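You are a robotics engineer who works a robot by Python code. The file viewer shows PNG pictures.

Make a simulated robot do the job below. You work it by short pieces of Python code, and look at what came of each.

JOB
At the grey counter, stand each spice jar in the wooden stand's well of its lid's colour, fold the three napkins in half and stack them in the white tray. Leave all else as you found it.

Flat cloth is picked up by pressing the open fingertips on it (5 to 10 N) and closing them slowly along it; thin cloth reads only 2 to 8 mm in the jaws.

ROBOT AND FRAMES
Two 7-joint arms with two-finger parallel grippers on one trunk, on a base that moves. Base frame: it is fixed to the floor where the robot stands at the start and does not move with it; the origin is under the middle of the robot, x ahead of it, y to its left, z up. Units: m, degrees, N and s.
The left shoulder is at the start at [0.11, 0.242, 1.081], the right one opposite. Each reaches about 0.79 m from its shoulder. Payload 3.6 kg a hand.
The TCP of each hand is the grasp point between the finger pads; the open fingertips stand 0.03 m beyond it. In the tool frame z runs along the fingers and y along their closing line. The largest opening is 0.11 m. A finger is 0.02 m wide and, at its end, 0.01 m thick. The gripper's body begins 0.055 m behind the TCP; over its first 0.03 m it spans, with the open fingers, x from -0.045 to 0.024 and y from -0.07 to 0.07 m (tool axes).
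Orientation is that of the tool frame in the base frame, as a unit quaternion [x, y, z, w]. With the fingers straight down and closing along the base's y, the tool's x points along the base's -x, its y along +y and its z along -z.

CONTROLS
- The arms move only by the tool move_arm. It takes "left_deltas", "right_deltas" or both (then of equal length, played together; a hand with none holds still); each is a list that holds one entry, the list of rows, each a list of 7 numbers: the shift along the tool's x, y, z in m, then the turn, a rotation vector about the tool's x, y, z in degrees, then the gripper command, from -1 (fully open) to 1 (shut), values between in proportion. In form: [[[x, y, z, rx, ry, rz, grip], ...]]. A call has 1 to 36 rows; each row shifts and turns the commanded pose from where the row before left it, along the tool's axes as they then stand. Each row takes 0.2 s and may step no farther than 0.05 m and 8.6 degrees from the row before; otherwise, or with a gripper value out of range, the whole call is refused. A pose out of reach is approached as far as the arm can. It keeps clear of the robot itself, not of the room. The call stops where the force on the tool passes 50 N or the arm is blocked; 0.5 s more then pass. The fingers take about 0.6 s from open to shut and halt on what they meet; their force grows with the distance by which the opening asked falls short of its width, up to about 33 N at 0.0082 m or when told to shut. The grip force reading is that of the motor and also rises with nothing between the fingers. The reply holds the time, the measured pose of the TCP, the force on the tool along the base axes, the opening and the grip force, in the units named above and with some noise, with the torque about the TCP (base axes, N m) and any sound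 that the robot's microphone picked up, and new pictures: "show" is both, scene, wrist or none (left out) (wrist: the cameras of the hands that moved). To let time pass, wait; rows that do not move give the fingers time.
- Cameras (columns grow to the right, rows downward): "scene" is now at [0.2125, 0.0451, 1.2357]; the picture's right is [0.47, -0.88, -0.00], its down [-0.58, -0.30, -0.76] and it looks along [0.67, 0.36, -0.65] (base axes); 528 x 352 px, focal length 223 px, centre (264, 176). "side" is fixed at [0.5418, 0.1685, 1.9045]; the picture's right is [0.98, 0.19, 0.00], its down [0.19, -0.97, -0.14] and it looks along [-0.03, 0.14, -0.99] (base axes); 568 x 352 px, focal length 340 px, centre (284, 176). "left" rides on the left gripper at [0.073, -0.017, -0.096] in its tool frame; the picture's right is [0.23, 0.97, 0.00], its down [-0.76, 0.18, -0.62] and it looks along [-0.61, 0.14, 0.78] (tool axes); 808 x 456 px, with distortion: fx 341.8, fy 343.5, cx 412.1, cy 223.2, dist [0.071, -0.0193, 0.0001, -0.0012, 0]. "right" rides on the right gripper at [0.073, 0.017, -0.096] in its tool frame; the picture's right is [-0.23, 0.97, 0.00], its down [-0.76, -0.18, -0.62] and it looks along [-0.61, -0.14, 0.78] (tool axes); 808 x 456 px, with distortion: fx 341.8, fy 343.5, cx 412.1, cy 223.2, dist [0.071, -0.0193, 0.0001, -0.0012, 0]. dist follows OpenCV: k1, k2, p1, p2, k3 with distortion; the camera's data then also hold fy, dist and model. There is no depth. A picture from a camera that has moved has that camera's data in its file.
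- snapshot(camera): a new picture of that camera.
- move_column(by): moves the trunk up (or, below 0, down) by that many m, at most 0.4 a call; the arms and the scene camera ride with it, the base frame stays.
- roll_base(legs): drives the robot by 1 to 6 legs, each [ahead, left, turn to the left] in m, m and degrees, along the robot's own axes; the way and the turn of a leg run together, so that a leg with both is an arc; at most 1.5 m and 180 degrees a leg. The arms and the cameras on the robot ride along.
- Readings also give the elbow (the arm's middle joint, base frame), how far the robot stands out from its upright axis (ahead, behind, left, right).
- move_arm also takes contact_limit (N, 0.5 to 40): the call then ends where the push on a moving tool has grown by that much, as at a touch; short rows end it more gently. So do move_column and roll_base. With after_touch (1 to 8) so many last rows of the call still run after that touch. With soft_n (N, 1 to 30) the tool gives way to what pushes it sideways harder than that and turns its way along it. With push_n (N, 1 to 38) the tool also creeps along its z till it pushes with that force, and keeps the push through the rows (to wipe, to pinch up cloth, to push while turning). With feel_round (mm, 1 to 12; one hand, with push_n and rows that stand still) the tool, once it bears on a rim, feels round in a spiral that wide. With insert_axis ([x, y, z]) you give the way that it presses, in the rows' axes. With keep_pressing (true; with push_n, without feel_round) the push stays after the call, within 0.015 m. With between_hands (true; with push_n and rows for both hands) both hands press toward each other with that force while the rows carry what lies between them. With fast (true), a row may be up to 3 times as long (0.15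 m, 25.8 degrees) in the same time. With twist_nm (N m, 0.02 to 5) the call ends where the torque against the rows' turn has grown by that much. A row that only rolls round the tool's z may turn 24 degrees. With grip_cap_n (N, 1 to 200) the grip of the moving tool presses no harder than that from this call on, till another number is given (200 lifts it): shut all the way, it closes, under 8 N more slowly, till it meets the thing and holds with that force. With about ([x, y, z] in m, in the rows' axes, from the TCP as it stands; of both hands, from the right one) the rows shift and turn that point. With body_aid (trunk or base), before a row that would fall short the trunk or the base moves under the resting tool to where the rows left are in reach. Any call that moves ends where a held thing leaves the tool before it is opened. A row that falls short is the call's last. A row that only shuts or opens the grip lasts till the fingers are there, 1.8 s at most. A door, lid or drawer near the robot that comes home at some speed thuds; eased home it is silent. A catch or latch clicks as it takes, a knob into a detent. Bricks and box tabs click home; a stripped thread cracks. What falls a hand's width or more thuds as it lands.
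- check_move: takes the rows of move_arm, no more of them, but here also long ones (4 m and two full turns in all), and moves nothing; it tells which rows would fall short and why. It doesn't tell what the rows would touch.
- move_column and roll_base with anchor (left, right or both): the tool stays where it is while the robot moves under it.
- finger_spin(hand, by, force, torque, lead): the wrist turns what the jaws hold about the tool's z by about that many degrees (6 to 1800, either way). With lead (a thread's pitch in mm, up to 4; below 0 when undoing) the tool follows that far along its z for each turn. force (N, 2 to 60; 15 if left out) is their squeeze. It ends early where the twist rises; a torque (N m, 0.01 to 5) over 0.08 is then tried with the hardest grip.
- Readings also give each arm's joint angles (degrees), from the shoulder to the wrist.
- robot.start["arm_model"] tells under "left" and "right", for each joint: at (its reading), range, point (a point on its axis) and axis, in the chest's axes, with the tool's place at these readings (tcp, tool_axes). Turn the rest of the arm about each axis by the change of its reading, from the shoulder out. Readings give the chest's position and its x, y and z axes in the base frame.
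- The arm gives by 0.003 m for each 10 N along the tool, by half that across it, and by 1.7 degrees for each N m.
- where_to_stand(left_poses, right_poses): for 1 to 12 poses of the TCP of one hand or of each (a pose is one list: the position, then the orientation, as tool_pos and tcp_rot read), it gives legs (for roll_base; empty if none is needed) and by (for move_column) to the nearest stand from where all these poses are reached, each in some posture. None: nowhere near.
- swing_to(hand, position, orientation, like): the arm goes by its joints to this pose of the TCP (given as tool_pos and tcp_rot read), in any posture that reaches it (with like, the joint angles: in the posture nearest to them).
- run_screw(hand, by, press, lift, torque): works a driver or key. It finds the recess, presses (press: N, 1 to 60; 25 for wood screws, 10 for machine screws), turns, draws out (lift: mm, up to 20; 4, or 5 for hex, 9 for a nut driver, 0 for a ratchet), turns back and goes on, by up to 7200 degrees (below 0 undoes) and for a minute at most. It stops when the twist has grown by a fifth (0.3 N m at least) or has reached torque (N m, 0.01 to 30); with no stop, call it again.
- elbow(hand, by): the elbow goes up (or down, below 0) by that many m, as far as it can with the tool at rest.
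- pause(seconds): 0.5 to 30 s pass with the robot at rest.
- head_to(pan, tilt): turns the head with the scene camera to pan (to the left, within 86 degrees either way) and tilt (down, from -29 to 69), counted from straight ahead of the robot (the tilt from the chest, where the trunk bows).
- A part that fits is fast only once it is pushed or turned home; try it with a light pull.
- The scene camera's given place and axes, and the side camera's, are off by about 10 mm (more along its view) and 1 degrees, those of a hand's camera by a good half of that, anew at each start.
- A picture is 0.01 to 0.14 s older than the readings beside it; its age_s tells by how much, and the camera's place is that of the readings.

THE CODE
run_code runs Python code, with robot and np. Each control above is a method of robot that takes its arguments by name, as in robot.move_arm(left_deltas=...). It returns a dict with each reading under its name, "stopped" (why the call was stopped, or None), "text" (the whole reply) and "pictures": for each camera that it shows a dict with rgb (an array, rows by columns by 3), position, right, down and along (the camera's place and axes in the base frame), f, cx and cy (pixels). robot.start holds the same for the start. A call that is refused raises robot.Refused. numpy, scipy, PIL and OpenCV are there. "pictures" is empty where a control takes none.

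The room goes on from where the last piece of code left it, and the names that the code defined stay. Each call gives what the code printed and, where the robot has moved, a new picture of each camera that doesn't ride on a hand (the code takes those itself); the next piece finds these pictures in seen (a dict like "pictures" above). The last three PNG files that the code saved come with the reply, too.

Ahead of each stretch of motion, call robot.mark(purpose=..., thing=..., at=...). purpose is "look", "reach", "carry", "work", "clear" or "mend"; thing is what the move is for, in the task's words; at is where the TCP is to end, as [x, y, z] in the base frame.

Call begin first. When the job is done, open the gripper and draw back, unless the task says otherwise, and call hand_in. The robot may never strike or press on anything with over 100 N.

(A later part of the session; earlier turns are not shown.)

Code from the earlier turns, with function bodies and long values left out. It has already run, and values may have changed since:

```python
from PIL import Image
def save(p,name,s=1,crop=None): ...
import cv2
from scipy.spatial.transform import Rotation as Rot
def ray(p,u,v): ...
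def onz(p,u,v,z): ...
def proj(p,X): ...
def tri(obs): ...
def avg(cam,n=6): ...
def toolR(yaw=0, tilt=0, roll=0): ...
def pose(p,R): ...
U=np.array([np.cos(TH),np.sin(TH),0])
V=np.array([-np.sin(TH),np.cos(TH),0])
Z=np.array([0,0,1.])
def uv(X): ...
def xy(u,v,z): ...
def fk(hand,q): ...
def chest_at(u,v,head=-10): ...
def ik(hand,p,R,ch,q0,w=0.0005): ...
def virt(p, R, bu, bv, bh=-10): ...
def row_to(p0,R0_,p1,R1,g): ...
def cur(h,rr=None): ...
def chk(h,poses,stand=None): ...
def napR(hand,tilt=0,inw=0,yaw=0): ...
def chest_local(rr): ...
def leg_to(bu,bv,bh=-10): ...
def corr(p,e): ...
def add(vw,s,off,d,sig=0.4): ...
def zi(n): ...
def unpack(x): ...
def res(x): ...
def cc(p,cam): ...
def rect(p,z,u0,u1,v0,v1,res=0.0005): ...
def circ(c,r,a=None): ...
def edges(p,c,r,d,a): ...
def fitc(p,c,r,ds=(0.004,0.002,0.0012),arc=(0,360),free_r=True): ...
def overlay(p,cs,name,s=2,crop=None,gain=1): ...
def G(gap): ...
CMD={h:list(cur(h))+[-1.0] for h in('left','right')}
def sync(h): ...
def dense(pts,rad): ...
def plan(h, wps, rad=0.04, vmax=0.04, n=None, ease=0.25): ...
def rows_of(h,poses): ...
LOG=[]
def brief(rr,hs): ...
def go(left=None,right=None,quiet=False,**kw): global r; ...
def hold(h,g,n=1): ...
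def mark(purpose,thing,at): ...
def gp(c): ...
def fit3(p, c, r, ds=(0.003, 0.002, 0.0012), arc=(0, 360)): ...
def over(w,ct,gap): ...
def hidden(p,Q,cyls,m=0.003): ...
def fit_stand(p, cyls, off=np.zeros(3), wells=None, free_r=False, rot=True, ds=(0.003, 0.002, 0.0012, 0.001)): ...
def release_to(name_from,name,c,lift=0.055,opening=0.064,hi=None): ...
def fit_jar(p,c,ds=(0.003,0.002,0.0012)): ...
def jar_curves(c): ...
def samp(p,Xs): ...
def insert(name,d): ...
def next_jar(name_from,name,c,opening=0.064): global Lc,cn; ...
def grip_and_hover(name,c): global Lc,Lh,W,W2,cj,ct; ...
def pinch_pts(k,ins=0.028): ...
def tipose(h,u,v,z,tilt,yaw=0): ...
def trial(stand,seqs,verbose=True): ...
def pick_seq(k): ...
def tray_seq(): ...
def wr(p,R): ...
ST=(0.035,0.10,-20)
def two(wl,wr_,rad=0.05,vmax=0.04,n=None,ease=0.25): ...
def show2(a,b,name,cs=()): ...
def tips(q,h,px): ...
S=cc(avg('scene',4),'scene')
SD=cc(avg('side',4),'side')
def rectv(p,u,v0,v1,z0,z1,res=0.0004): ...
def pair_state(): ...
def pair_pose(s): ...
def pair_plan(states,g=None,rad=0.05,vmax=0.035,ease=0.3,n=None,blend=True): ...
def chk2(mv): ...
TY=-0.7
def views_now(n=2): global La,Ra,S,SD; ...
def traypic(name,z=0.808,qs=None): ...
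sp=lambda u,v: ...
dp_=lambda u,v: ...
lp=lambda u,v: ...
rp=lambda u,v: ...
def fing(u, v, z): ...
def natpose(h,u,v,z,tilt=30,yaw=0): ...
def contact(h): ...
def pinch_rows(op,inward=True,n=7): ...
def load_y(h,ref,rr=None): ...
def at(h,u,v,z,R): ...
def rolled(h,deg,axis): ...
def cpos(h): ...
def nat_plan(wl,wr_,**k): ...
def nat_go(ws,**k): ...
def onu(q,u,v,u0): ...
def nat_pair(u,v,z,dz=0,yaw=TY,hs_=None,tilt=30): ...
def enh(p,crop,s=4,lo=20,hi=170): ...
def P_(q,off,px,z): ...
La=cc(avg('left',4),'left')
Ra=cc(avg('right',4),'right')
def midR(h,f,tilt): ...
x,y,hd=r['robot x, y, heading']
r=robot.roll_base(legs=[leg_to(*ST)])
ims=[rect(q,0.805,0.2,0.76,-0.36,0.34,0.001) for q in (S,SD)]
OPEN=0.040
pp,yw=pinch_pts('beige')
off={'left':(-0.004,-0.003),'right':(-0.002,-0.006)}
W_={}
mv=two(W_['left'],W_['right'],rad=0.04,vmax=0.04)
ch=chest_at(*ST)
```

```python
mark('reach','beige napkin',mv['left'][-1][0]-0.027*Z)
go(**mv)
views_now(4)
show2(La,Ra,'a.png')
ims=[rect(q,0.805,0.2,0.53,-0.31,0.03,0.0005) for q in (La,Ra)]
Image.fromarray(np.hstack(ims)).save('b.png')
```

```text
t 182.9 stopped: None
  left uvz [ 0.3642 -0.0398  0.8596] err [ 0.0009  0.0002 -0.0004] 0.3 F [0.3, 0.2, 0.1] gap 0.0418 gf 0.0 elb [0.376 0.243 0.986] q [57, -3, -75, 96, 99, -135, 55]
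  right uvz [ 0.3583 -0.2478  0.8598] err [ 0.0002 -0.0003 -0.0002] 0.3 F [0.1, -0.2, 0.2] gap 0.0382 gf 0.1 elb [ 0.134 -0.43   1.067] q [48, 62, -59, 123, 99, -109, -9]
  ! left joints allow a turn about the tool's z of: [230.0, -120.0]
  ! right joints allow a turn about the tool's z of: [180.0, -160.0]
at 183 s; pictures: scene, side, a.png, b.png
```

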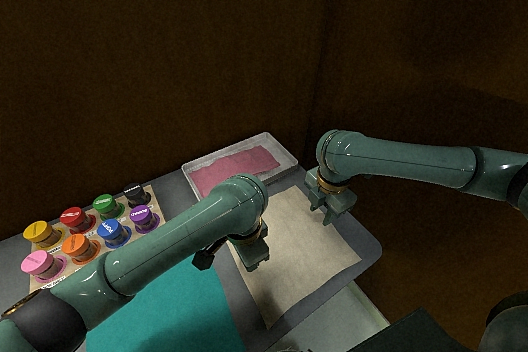

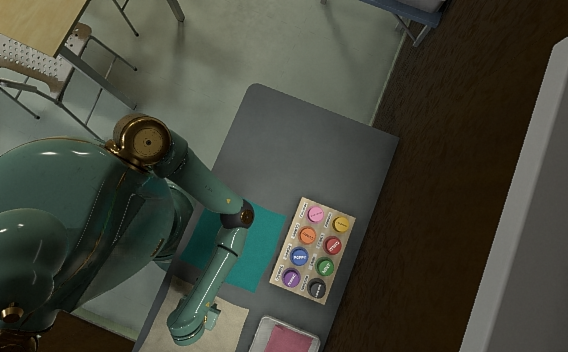

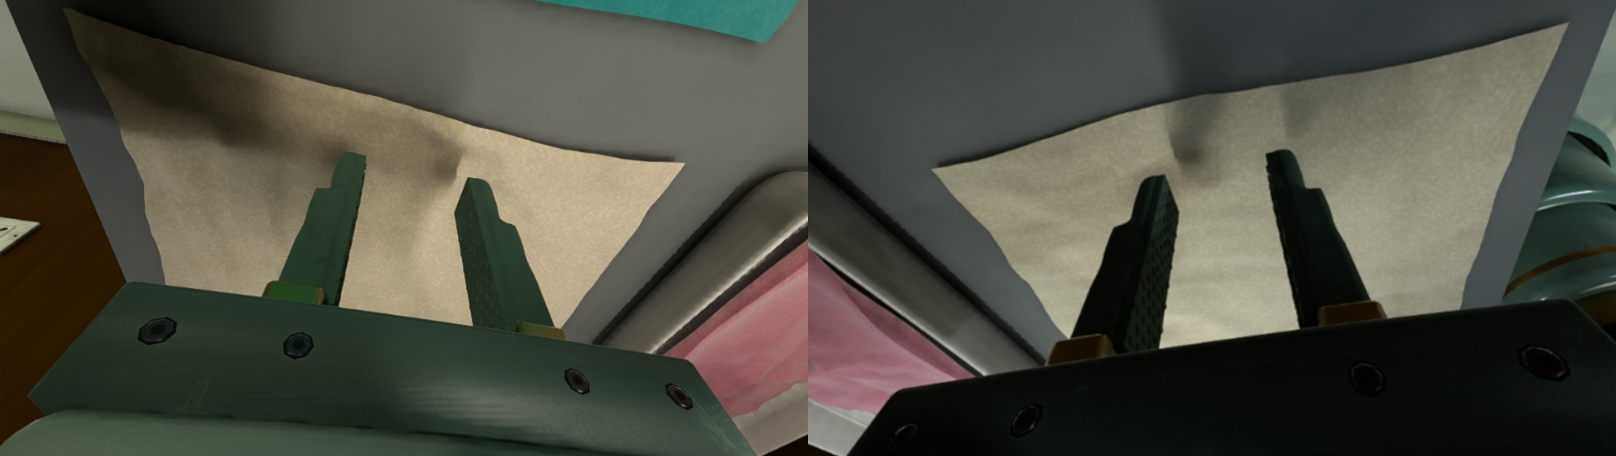

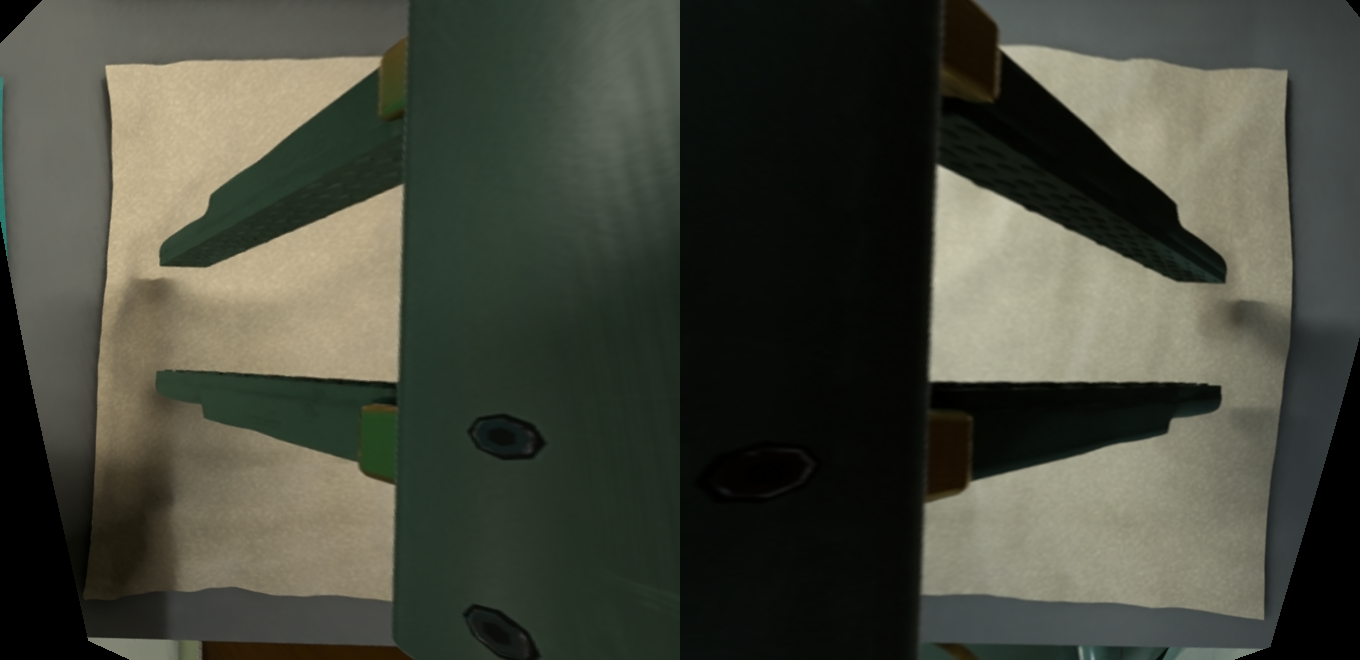

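```python
FC={'left':np.array([-0.005,0.003,0.03]),'right':np.array([-0.004,-0.001,0.03])}
def corner_ref(q,px,w=7):
    g=np.asarray(q['rgb'],np.float32).mean(2)
    return px
def side_mid(h,q,far,near,z=0.806):
    a=onz(q,*far,z);b=onz(q,*near,z);m=(a+b)/2;p,R=cur(h);fc=p+R@FC[h]
    print(h,'far',uv(a).round(4),'near',uv(b).round(4),'len',np.linalg.norm(a-b).round(4),'mid',uv(m).round(4),'finger',uv(fc).round(4),'edge yaw',np.degrees(np.arctan2((a-b)@V,(a-b)@U)).round(2))
    return m,fc,a,b
res_={}
for z in(0.804,0.808):
    res_['left']=side_mid('left',La,(685,163),(65,9),z)
    res_['right']=side_mid('right',Ra,(124,169),(760,23),z)
print(tips(La,'left',[(365*2,156*2),(470*2,178*2)]).round(4),tips(Ra,'right',[(357*2,176*2),(459*2,154*2)]).round(4))
def crops(items,name,w=24,s=8):
    ims=[]
    for q,px in items:
        a=np.pad(np.asarray(q['rgb'],float),((w,w),(w,w),(0,0)))[int(px[1]):int(px[1])+2*w+1,int(px[0]):int(px[0])+2*w+1]
        a=np.clip(a/max(a.max(),1)*255,0,255).astype(np.uint8)
        a=cv2.resize(a,None,fx=s,fy=s,interpolation=cv2.INTER_CUBIC);c=w*s+s//2
        cv2.drawMarker(a,(c,c),(255,0,0),cv2.MARKER_CROSS,12,1);ims.append(a)
    Image.fromarray(np.hstack(ims)).save(name)
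crops([(La,(685,163)),(La,(65,9)),(Ra,(124,169)),(Ra,(760,23))],'a.png')
```

```text
left far [ 0.4982 -0.0227  0.804 ] near [ 0.2303 -0.0122  0.804 ] len 0.2681 mid [ 0.3642 -0.0174  0.804 ] finger [ 0.3669 -0.045   0.8296] edge yaw -2.26
right far [ 0.4956 -0.2733  0.804 ] near [ 0.2197 -0.2613  0.804 ] len 0.2761 mid [ 0.3577 -0.2673  0.804 ] finger [ 0.3594 -0.2439  0.8298] edge yaw -2.49
left far [ 0.4943 -0.0212  0.808 ] near [ 0.2335 -0.0109  0.808 ] len 0.2611 mid [ 0.3639 -0.0161  0.808 ] finger [ 0.3669 -0.045   0.8296] edge yaw -2.26
right far [ 0.4915 -0.2745  0.808 ] near [ 0.2229 -0.2629  0.808 ] len 0.2689 mid [ 0.3572 -0.2687  0.808 ] finger [ 0.3594 -0.2439  0.8298] edge yaw -2.49
[[ 0.0045 -0.0189  0.03  ]
 [ 0.0046  0.0266  0.03  ]] [[ 0.0058 -0.0224  0.03  ]
 [ 0.006   0.0209  0.03  ]]
at 183 s; pictures: a.png
```

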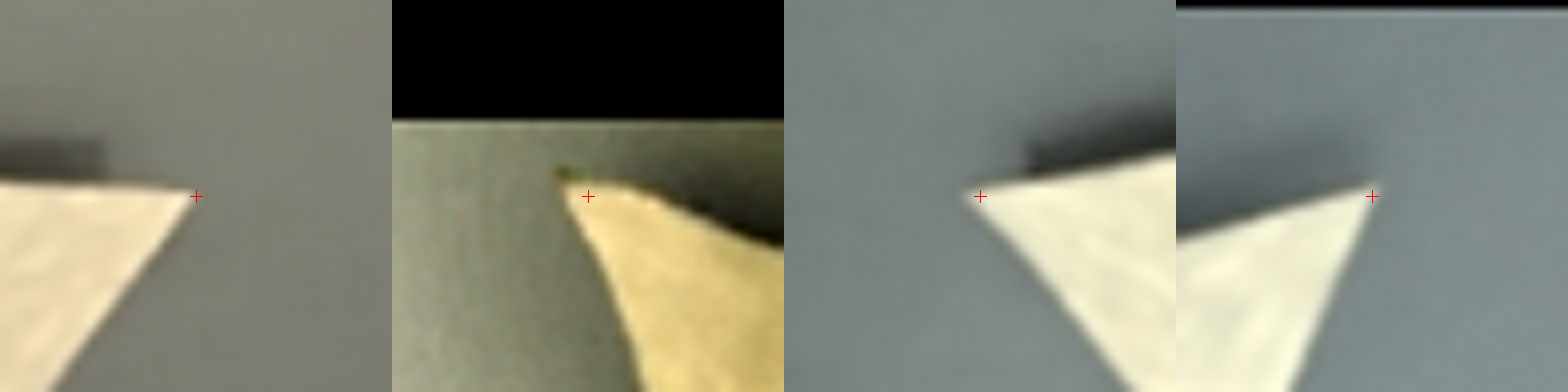

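```python
sh={'left':-0.004*U,'right':-0.0015*U}
mv=two(*[[(CMD[h][0]+sh[h]+(0.8375-CMD[h][0][2])*Z,None,None)] for h in('left','right')],n=4)
for h in mv: mv[h].append(mv[h][-1])
go(**mv);ref=r
mark('work','beige napkin (pinch its midline)',CMD['left'][0]-0.006*Z)
mv={h:[(CMD[h][0]-0.002*Z,CMD[h][1],CMD[h][2])]*7 for h in CMD}
go(**mv,push_n=7)
for h in CMD: print(h,np.round(load_y(h,ref),4),r[h+'_wrist_torque'],ref[h+'_wrist_torque'],'y·U',(cur(h)[1][:,1]@U).round(2),'roll',np.degrees(np.arcsin(cur(h)[1][2,1])).round(2))
```

```text
t 184.2 stopped: None
  left uvz [ 0.3605 -0.0397  0.8365] err [ 0.0011  0.0003 -0.001 ] 0.3 F [0.0, 0.3, -0.3] gap 0.0418 gf 0.0 elb [0.361 0.246 0.97 ] q [53, -3, -75, 94, 93, -133, 51]
  right uvz [ 0.3566 -0.2471  0.8368] err [ 0.0001  0.0003 -0.0007] 0.3 F [0.2, -0.1, 0.4] gap 0.0382 gf 0.0 elb [ 0.131 -0.426  1.057] q [45, 61, -59, 121, 94, -105, -11]
  ! left joints allow a turn about the tool's z of: [220.0, -120.0]
  ! right joints allow a turn about the tool's z of: [180.0, -160.0]
t 185.8 stopped: None
  left uvz [ 0.3597 -0.0405  0.8337] err [ 0.0003 -0.0005 -0.0018] 0.2 F [0.3, 2.7, 9.7] gap 0.0389 gf 1.0 elb [0.359 0.244 0.969] q [53, -3, -75, 94, 92, -133, 50]
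  right uvz [ 0.3564 -0.2471  0.8311] err [-0.0002  0.0004 -0.0044] 0.3 F [-0.6, -0.9, 6.5] gap 0.0382 gf 0.1 elb [ 0.131 -0.425  1.054] q [44, 61, -59, 120, 93, -105, -12]
  ! left joints allow a turn about the tool's z of: [220.0, -120.0]
  ! right joints allow a turn about the tool's z of: [180.0, -160.0]
left [-0.0148  9.9992] [0.09, 0.13, -0.02] [-0.04, 0.0, 0.01] y·U 1.0 roll -0.07
right [0.0101 6.0996] [-0.02, 0.12, 0.01] [0.02, 0.03, 0.02] y·U -1.0 roll -0.03
at 186 s; pictures: scene, side
```

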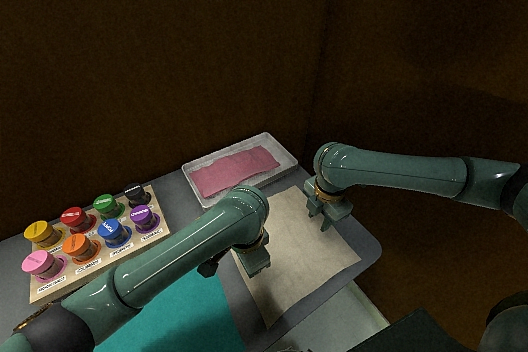

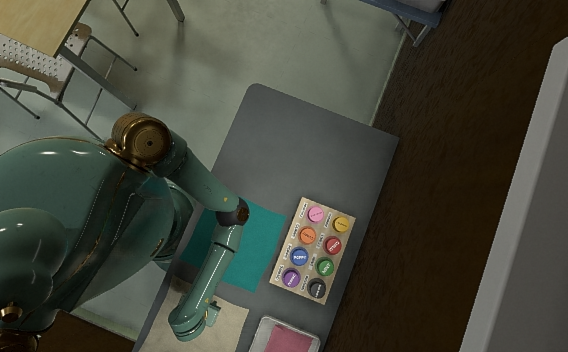

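```python
CMD['left'][2]=G(0.039);CMD['right'][2]=G(0.0385)
mv={'left':[rolled('left',0.42,V)]*4,'right':[rolled('right',0.22,V)]*4}
go(**mv,push_n=7)
for h in CMD: print(h,np.round(load_y(h,ref),4),r[h+'_wrist_torque'],ref[h+'_wrist_torque'],'roll',np.degrees(np.arcsin(cur(h)[1][2,1])).round(2))
La0=cc(avg('left',4),'left');Ra0=cc(avg('right',4),'right')
show2(La0,Ra0,'a.png')
```

```text
t 186.8 stopped: None
  left uvz [ 0.36   -0.0404  0.8337] err [0.0001 0.0001 0.    ] 0.4 F [0.2, 2.1, 9.1] gap 0.0388 gf 0.0 elb [0.359 0.244 0.969] q [53, -3, -75, 93, 92, -133, 50]
  right uvz [ 0.3565 -0.2471  0.8312] err [ 0.     -0.0001  0.0001] 0.2 F [-1.2, -0.9, 6.8] gap 0.0381 gf 0.0 elb [ 0.132 -0.425  1.054] q [45, 61, -59, 120, 93, -105, -12]
  ! left joints allow a turn about the tool's z of: [220.0, -120.0]
  ! right joints allow a turn about the tool's z of: [180.0, -160.0]
left [-0.0061  9.3996] [0.03, 0.05, 0.0] [-0.04, 0.0, 0.01] roll -0.14
right [-0.0107  6.4004] [-0.04, 0.01, -0.01] [0.02, 0.03, 0.02] roll 0.14
at 187 s; pictures: scene, side, a.png
```

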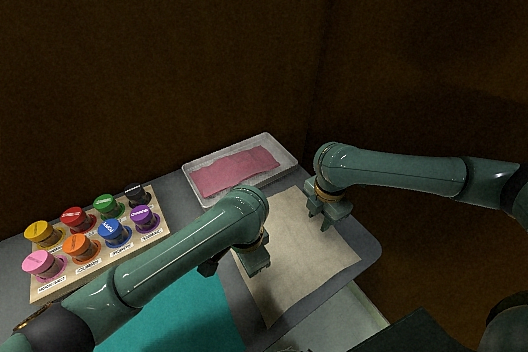

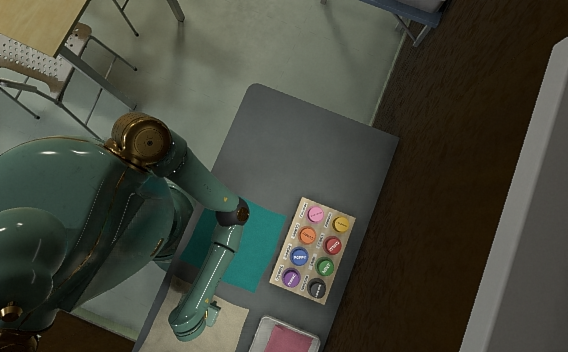

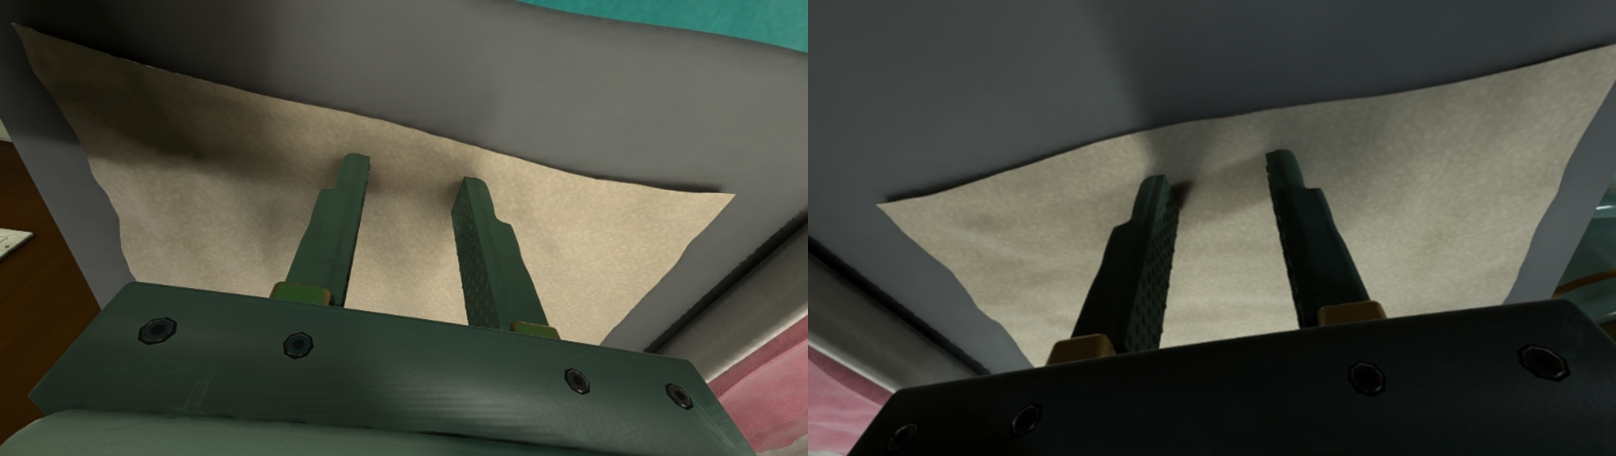

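```python
s_=robot.snapshot(camera='left');print([k for k in s_ if k!='pictures'])
def avgread(n=10):
    qs=[robot.snapshot(camera='side') for i in range(n)]
    o=dict(qs[-1])
    for h in('left','right'):
        for k in('_contact_force','_wrist_torque'):
            a=np.array([q[h+k] for q in qs]);o[h+k]=a.mean(0);o[h+k+'_sd']=a.std(0)
    return o
try:
    o=avgread()
    for h in CMD: print(h,o[h+'_contact_force'],o[h+'_wrist_torque'],o[h+'_wrist_torque_sd'],load_y(h,ref,o))
    print(o['time'])
except Exception as e: print('no',e)
for q in LOG[-5:]: print(q['time'],[(q[h+'_contact_force'],q[h+'_wrist_torque']) for h in CMD])
```

```text
['stopped', 'text', 'taken']
no 'left_contact_force'
180.0 [([-0.1, 0.0, 0.5], [0.0, 0.01, 0.0]), ([-0.1, 0.1, 0.6], [0.0, 0.03, 0.0])]
182.9 [([0.3, 0.2, 0.1], [-0.02, 0.04, 0.0]), ([0.1, -0.2, 0.2], [0.03, 0.03, 0.0])]
184.2 [([0.0, 0.3, -0.3], [-0.04, 0.0, 0.01]), ([0.2, -0.1, 0.4], [0.02, 0.03, 0.02])]
185.8 [([0.3, 2.7, 9.7], [0.09, 0.13, -0.02]), ([-0.6, -0.9, 6.5], [-0.02, 0.12, 0.01])]
186.8 [([0.2, 2.1, 9.1], [0.03, 0.05, 0.0]), ([-1.2, -0.9, 6.8], [-0.04, 0.01, -0.01])]
at 187 s; pictures: none, as the robot has not moved
```

```python
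def close_rows(rolls,n=7):
    mv={}
    for h,sg in(('left',-1),('right',1)):
        p,R,g=rolled(h,rolls[h],V);op=r[h+'_finger_gap']
        ps=[(p+sg*V*0.0003,R,CMD[h][2])]
        for i in range(1,n+1): ps.append((p+sg*V*0.0003*(i+1),R,G(op*(1-i/n))))
        mv[h]=ps+[ps[-1]]*2
    return mv
go(**close_rows({'left':0.12,'right':-0.11}),push_n=7)
for h in CMD: print(h,np.round(load_y(h,ref),4))
La=cc(avg('left',4),'left');Ra=cc(avg('right',4),'right')
show2(La,Ra,'a.png')
ims=[np.hstack([rect(q,0.807,0.2,0.53,-0.09,0.01,0.0005) for q in (La0,La)]+[rect(q,0.807,0.2,0.53,-0.30,-0.2,0.0005) for q in (Ra0,Ra)])]
Image.fromarray(np.clip(ims[0]*1.5,0,255).astype(np.uint8)).save('b.png')
```

```text
t 190.4 stopped: None
  left uvz [ 0.3606 -0.0422  0.8337] err [0.0006 0.0006 0.    ] 0.3 F [1.1, 4.7, 7.7] gap 0.0019 gf 32.0 elb [0.36  0.242 0.971] q [53, -4, -75, 93, 93, -133, 50]
  right uvz [ 0.3572 -0.2456  0.8313] err [ 0.0007 -0.0009  0.0001] 0.1 F [-0.6, -3.7, 8.6] gap 0.0019 gf 32.8 elb [ 0.131 -0.424  1.053] q [45, 61, -59, 120, 93, -105, -12]
  ! left joints allow a turn about the tool's z of: [220.0, -120.0]
  ! right joints allow a turn about the tool's z of: [180.0, -160.0]
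left [-0.0018  7.9982]
right [0.009  8.1998]
at 190 s; pictures: scene, side, a.png, b.png
```

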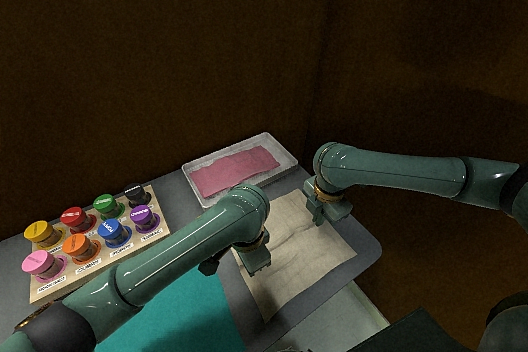

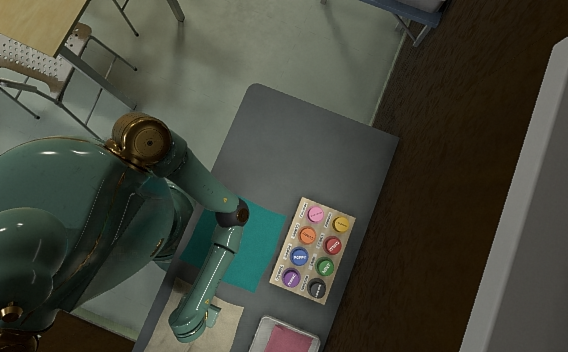

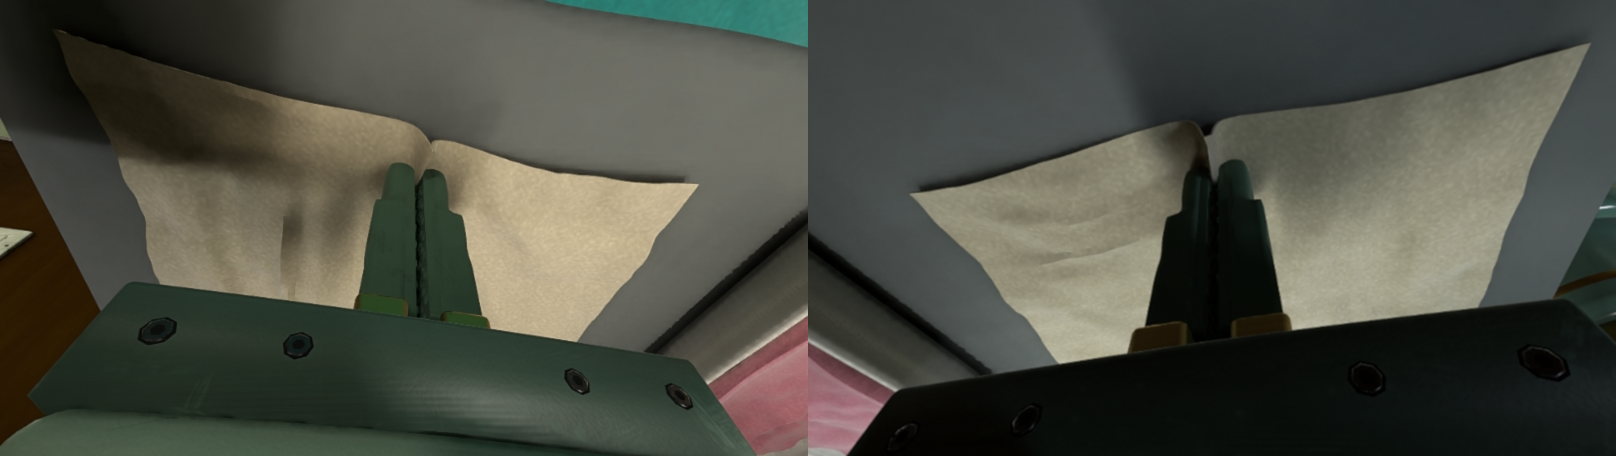

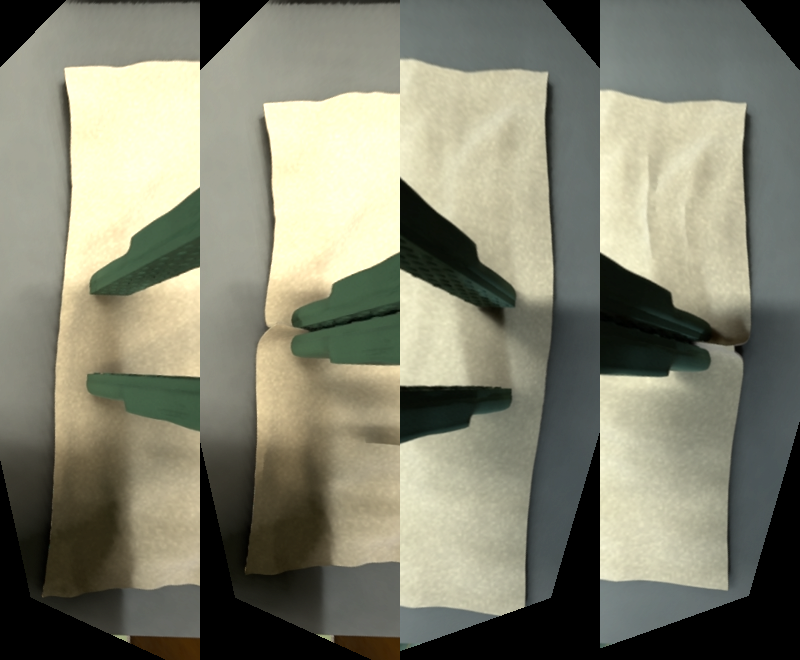

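```python
for h in CMD: CMD[h][2]=1.0
s0=pair_state();print(s0)
HSb=s0[5];TVb=-0.161
mv=pair_plan([(s0[0]+0.005,s0[1],0.90,s0[3],0,HSb),(0.44,s0[1]-0.005,0.975,-1.5,8,HSb),(0.56,TVb,0.975,TY,24,HSb),(0.685,TVb,0.958,TY,38,HSb)],rad=0.06,vmax=0.03)
print(len(mv['left']),chk2(mv))
ch=chest_at(0.0374,0.0976,-20.2)
for h in CMD:
    q=np.array(r[h+'_joint angles'])
    for p,R,g in mv[h][::4]+[mv[h][-1]]:
        q,e,ea,pts=ik(h,p,R,ch,q);print(h,q.round(0),round(e,4),uv(pts[3]).round(3))
```

```text
[ 0.3588 -0.1439  0.8025 -0.9049 -0.1982  0.1018]
22 every row is in reach
left [  54.   -3.  -75.   93.   94. -133.   51.] 0.0 [0.36  0.242 0.973]
left [  65.   -3.  -76.   97.  109. -136.   61.] 0.0 [0.397 0.237 1.02 ]
left [  80.   -3.  -74.   94.  119. -140.   61.] 0.0 [0.43  0.231 1.094]
left [  81.   -5.  -69.   83.  101. -137.   45.] 0.0 [0.429 0.223 1.102]
left [  84.   -5.  -74.   67.   76. -113.   22.] 0.0 [0.431 0.218 1.115]
left [ 85.  -8. -78.  55.  66. -98.  12.] 0.0 [0.428 0.206 1.123]
left [ 86.  -8. -78.  54.  65. -96.  11.] 0.0 [0.428 0.204 1.123]
right [  46.   60.  -59.  120.   94. -106.  -11.] 0.0 [ 0.131 -0.424  1.054]
right [  55.   63.  -59.  125.  107. -114.   -5.] 0.0 [ 0.141 -0.433  1.082]
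right [  70.   59.  -58.  120.  118. -122.   -1.] 0.0 [ 0.178 -0.43   1.112]
right [  70.   51.  -52.  107.  103. -115.  -14.] 0.0 [ 0.215 -0.406  1.097]
right [ 69.  41. -51.  91.  82. -96. -32.] 0.0 [ 0.252 -0.372  1.078]
right [ 70.  34. -51.  79.  71. -84. -42.] 0.0 [ 0.275 -0.346  1.072]
right [ 70.  34. -51.  78.  70. -82. -43.] 0.0 [ 0.277 -0.344  1.072]
at 190 s; pictures: scene, side
```

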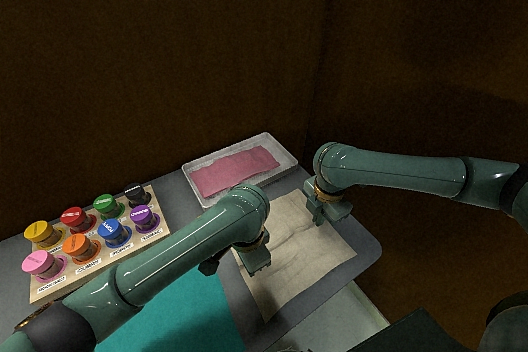

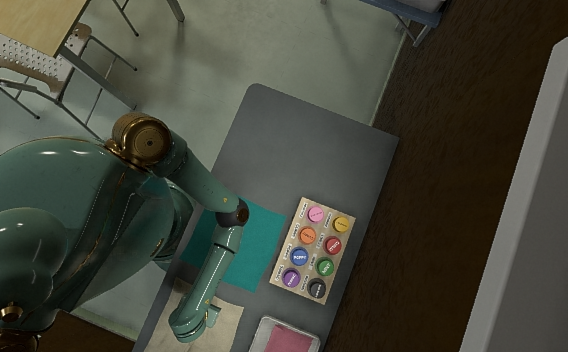

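```python
mark('carry','beige napkin',tipose('left',0.592,TVb+HSb,0.83,42)[0])
go(**mv)
for h in CMD: sync(h)
print(pair_state())
views_now(4)
show2(La,Ra,'a.png')
save(S,'b.png',5,(150,90,350,230))
```

```text
t 195.2 stopped: None
  left uvz [ 0.6689 -0.0589  0.9778] err [ 0.0011  0.0001 -0.0038] 0.5 F [-0.1, -0.7, 0.0] gap 0.0019 gf 32.4 elb [0.427 0.203 1.111] q [83, -8, -73, 54, 61, -98, 10]
  right uvz [ 0.666  -0.2629  0.9772] err [ 0.0007 -0.0004 -0.0044] 0.3 F [0.2, 0.7, 0.4] gap 0.0019 gf 32.7 elb [ 0.279 -0.337  1.057] q [66, 32, -45, 79, 68, -86, -44]
  ! left joints allow a turn about the tool's z of: [180.0, -180.0]
  ! right joints allow a turn about the tool's z of: [270.0, -130.0]
[ 0.6858 -0.1611  0.9538 -0.8146 37.6586  0.102 ]
at 196 s; pictures: scene, side, a.png, b.png
```

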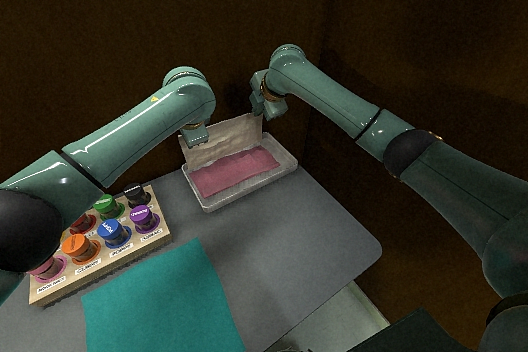

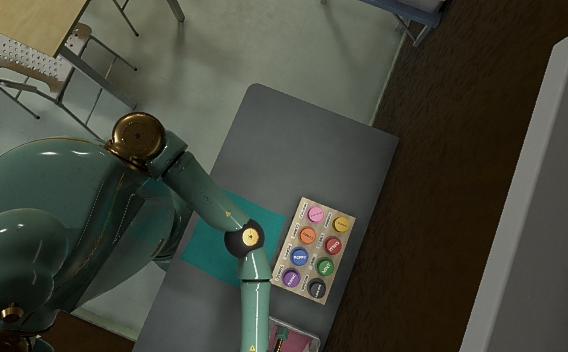

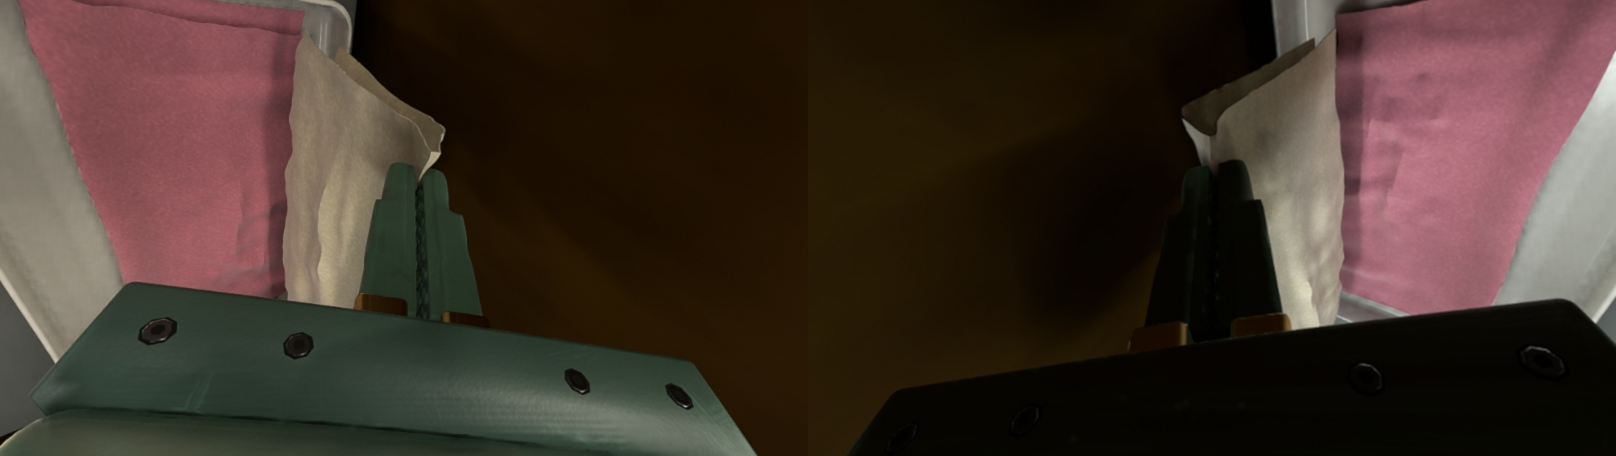

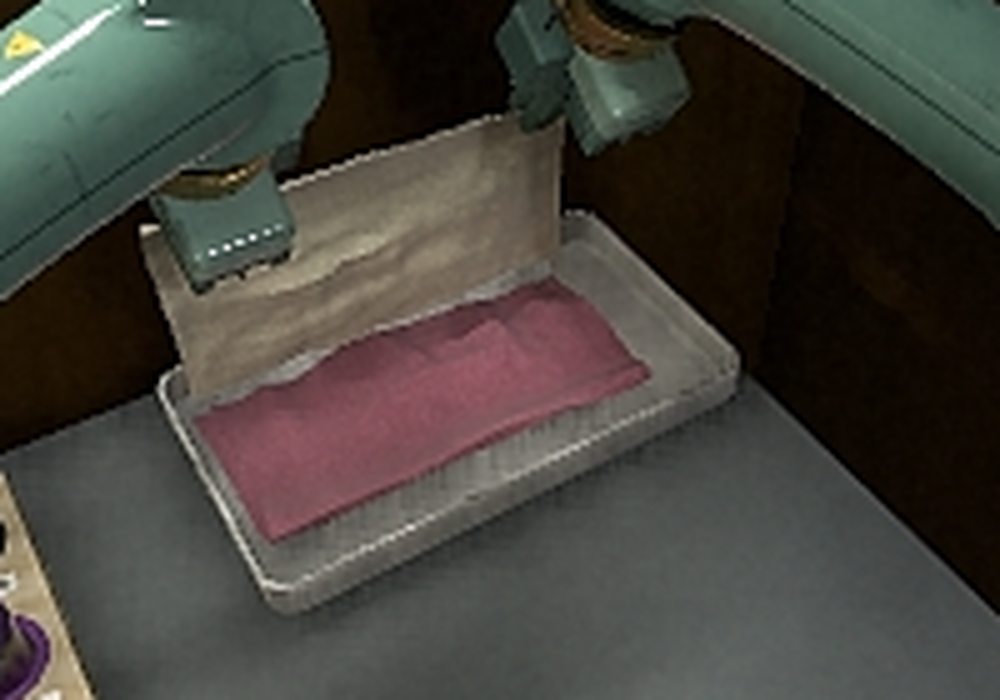

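```python
X,e=tri([(La,306,31),(S,188.4,169.6)]);print('near L',uv(X).round(4),e)
X,e=tri([(Ra,527,27),(S,262,141)]);print('near R',uv(X).round(4),e)
for z in(0.835,0.84,0.845):
    print(z,[uv(onz(q,*px,z)).round(3) for q,px in((La,(306,31)),(La,(340,48)),(La,(285,200)),(Ra,(527,27)),(Ra,(505,37)),(Ra,(533,200)))])
print('pink',[uv(onz(q,*px,0.808)).round(3) for q,px in((La,(303,11)),(Ra,(530,12)))])
traypic('a.png',0.81)
```

```text
near L [ 0.6864 -0.0294  0.8499] [0.0057, 0.0057]
near R [ 0.6868 -0.2847  0.8343] [0.0014, 0.0014]
0.835 [array([ 0.695, -0.039,  0.835]), array([ 0.718, -0.047,  0.835]), array([ 0.682, -0.157,  0.835]), array([ 0.685, -0.286,  0.835]), array([ 0.699, -0.282,  0.835]), array([ 0.684, -0.167,  0.835])]
0.84 [array([ 0.693, -0.038,  0.84 ]), array([ 0.715, -0.045,  0.84 ]), array([ 0.68 , -0.153,  0.84 ]), array([ 0.683, -0.287,  0.84 ]), array([ 0.696, -0.283,  0.84 ]), array([ 0.682, -0.171,  0.84 ])]
0.845 [array([ 0.691, -0.036,  0.845]), array([ 0.712, -0.044,  0.845]), array([ 0.678, -0.149,  0.845]), array([ 0.681, -0.288,  0.845]), array([ 0.693, -0.285,  0.845]), array([ 0.68 , -0.175,  0.845])]
pink [array([ 0.706, -0.035,  0.808]), array([ 0.695, -0.287,  0.808])]
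at 196 s; pictures: a.png
```

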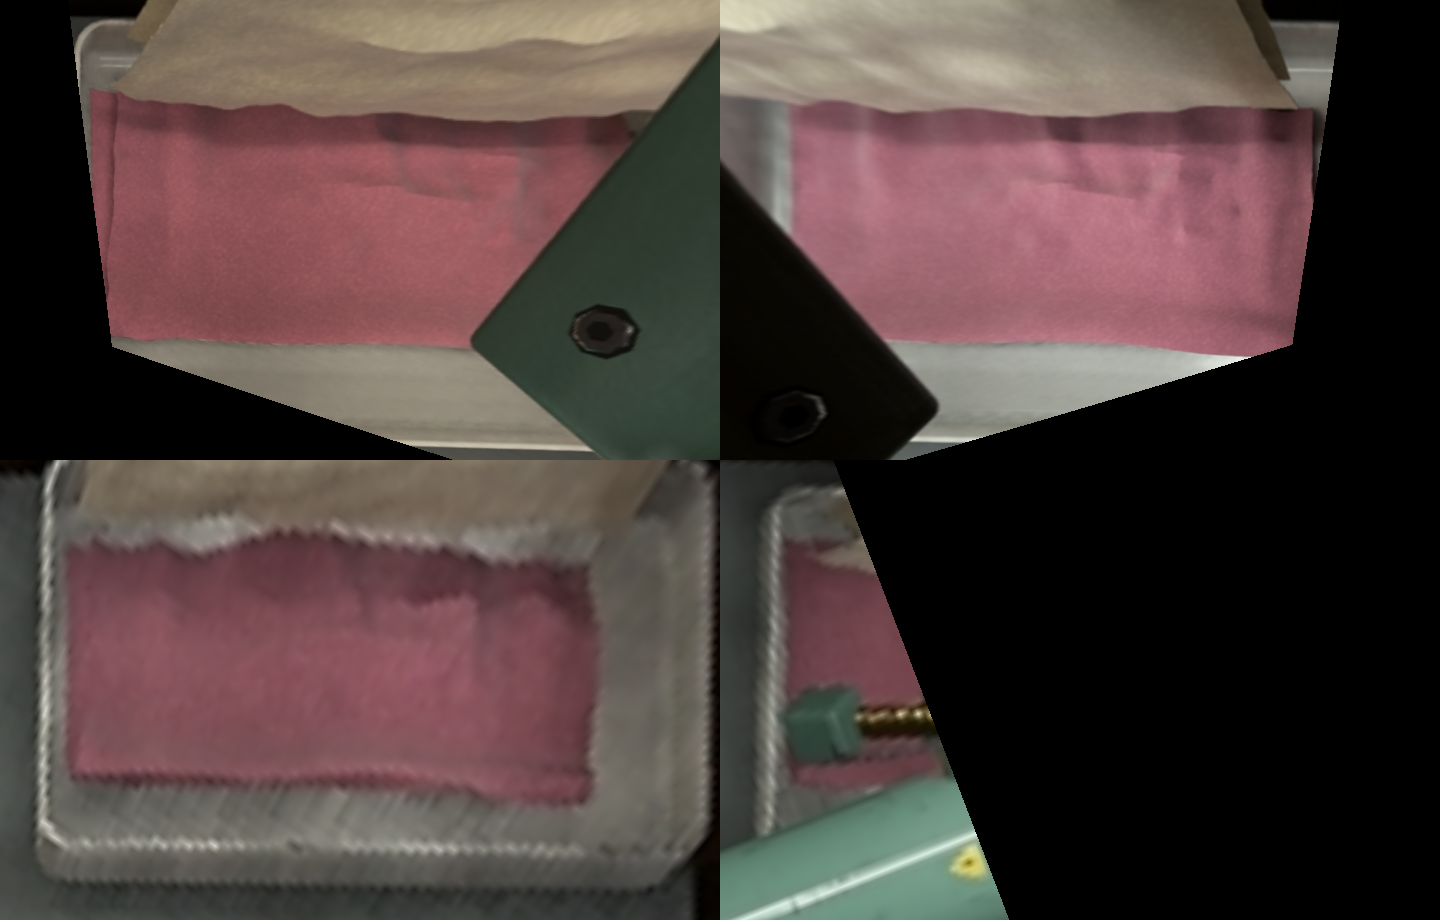

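```python
HSb=pair_state()[5];TVb=-0.159
st=[(0.701,0.942,38),(0.699,0.926,38),(0.668,0.914,39),(0.642,0.896,40),(0.618,0.871,41),(0.601,0.849,42),(0.590,0.832,42)]
mv=pair_plan([(u,TVb,z,TY,t,HSb) for u,z,t in st],rad=0.015,vmax=0.014,ease=0.15)
print(len(mv['left']),chk2(mv))
go(**mv)
views_now(4)
show2(La,Ra,'a.png')
traypic('b.png',0.815)
```

```text
16 every row is in reach
t 199.2 stopped: None
  left uvz [ 0.5711 -0.0568  0.8543] err [-0. -0.  0.] 0.2 F [-0.4, -0.9, 0.1] gap 0.0019 gf 32.1 elb [0.4   0.23  1.025] q [67, -4, -85, 73, 47, -103, 30]
  right uvz [ 0.5689 -0.2607  0.8541] err [ 0.0002  0.0001 -0.0002] 0.2 F [0.6, 1.3, 0.6] gap 0.0019 gf 33.0 elb [ 0.175 -0.372  0.996] q [42, 44, -46, 99, 49, -67, -37]
  ! left joints allow a turn about the tool's z of: [220.0, -160.0]
  ! right joints allow a turn about the tool's z of: [220.0, -200.0]
at 199 s; pictures: scene, side, a.png, b.png
```

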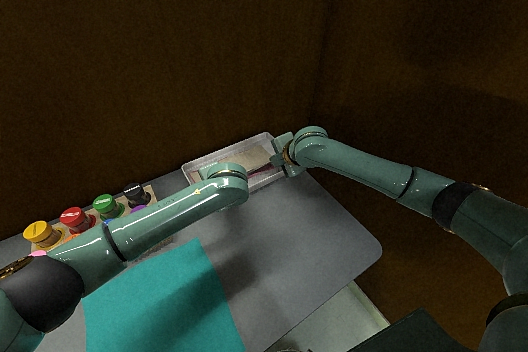

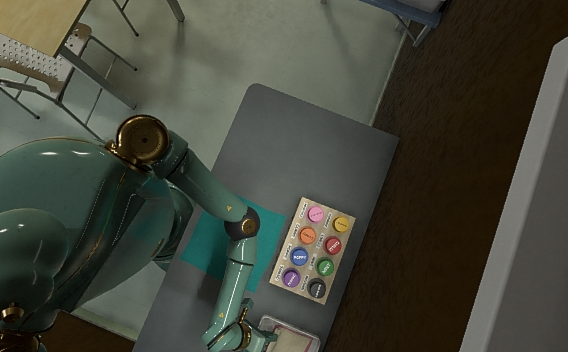

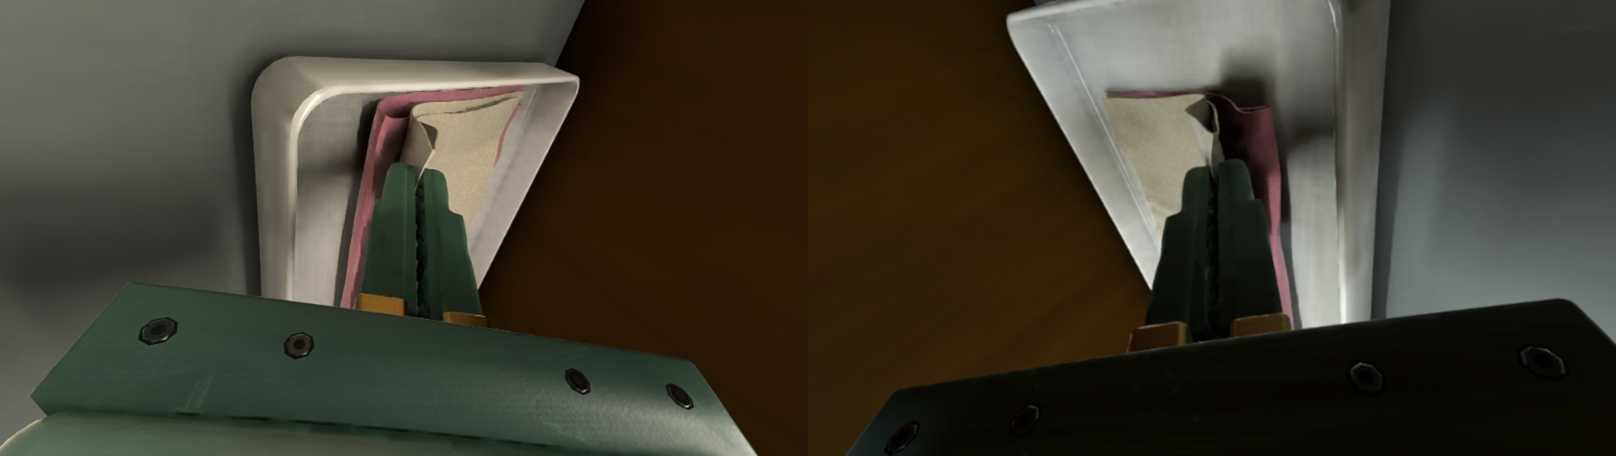

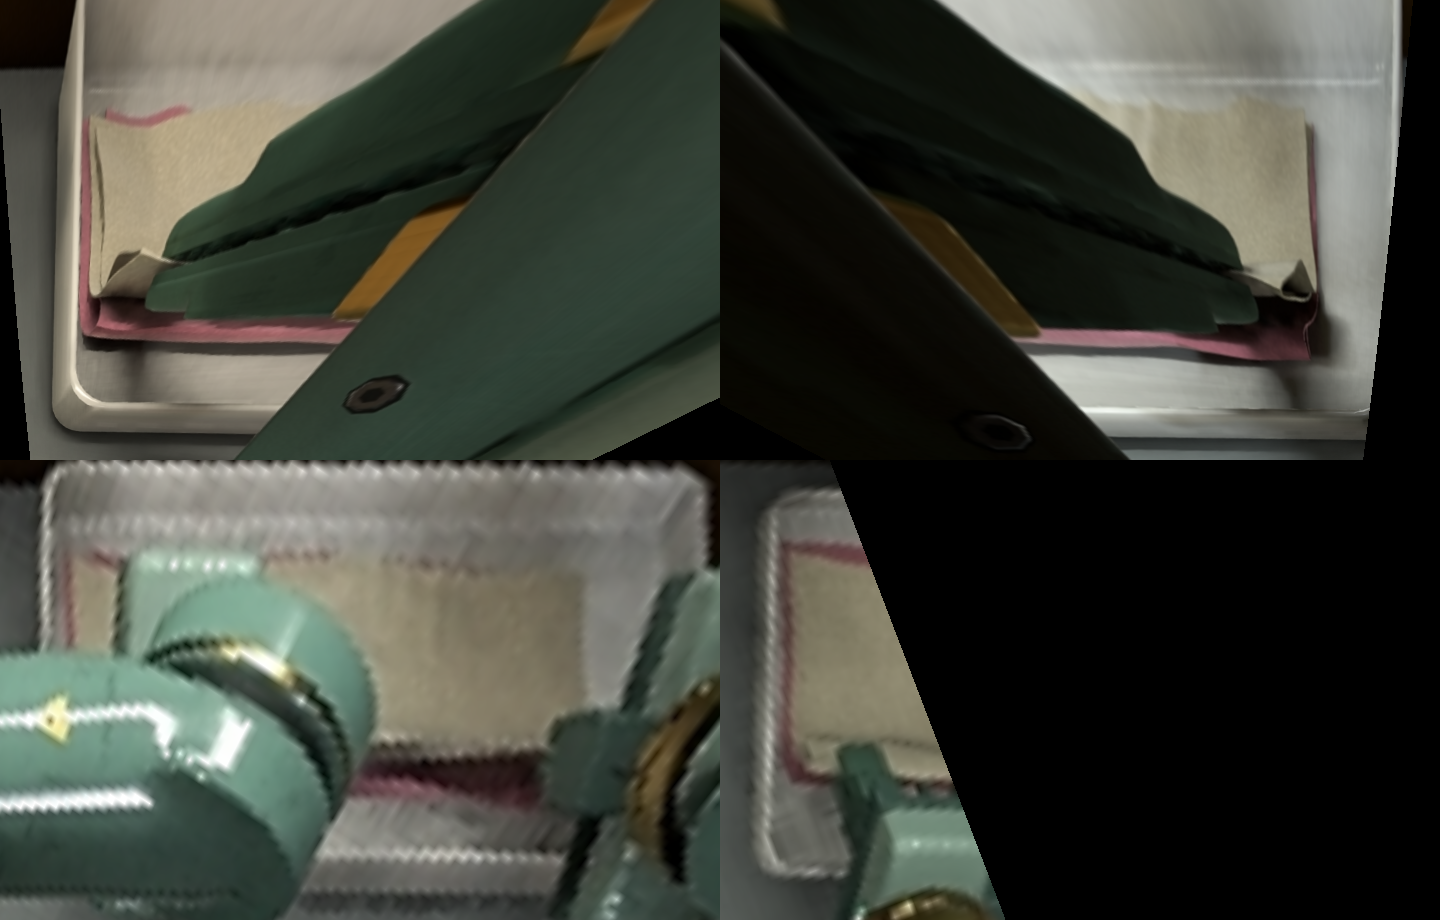

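```python
Image.fromarray(np.hstack([enh(La,(350,70,550,220),4,10,200),enh(Ra,(280,70,480,220),4,10,200)])).save('a.png')
for h,q,pxs in(('left',La,[(410,112),(437,128),(433,150),(416,185)]),('right',Ra,[(400,97),(378,112),(403,133),(405,165)])):
    p,R=cur(h)
    for px in pxs:
        o,d=ray(q,*px);v_=-0.036 if h=='left' else -0.285
        X=o+d*(v_-o@V)/(d@V);print(h,px,uv(X).round(3))
print(pair_state())
```

```text
left (410, 112) [ 0.598 -0.036  0.818]
left (437, 128) [ 0.599 -0.036  0.833]
left (433, 150) [ 0.584 -0.036  0.846]
left (416, 185) [ 0.563 -0.036  0.86 ]
right (400, 97) [ 0.608 -0.285  0.81 ]
right (378, 112) [ 0.606 -0.285  0.826]
right (403, 133) [ 0.579 -0.285  0.838]
right (405, 165) [ 0.563 -0.285  0.855]
[ 0.59  -0.159  0.832 -0.7   42.     0.102]
at 199 s; pictures: a.png
```

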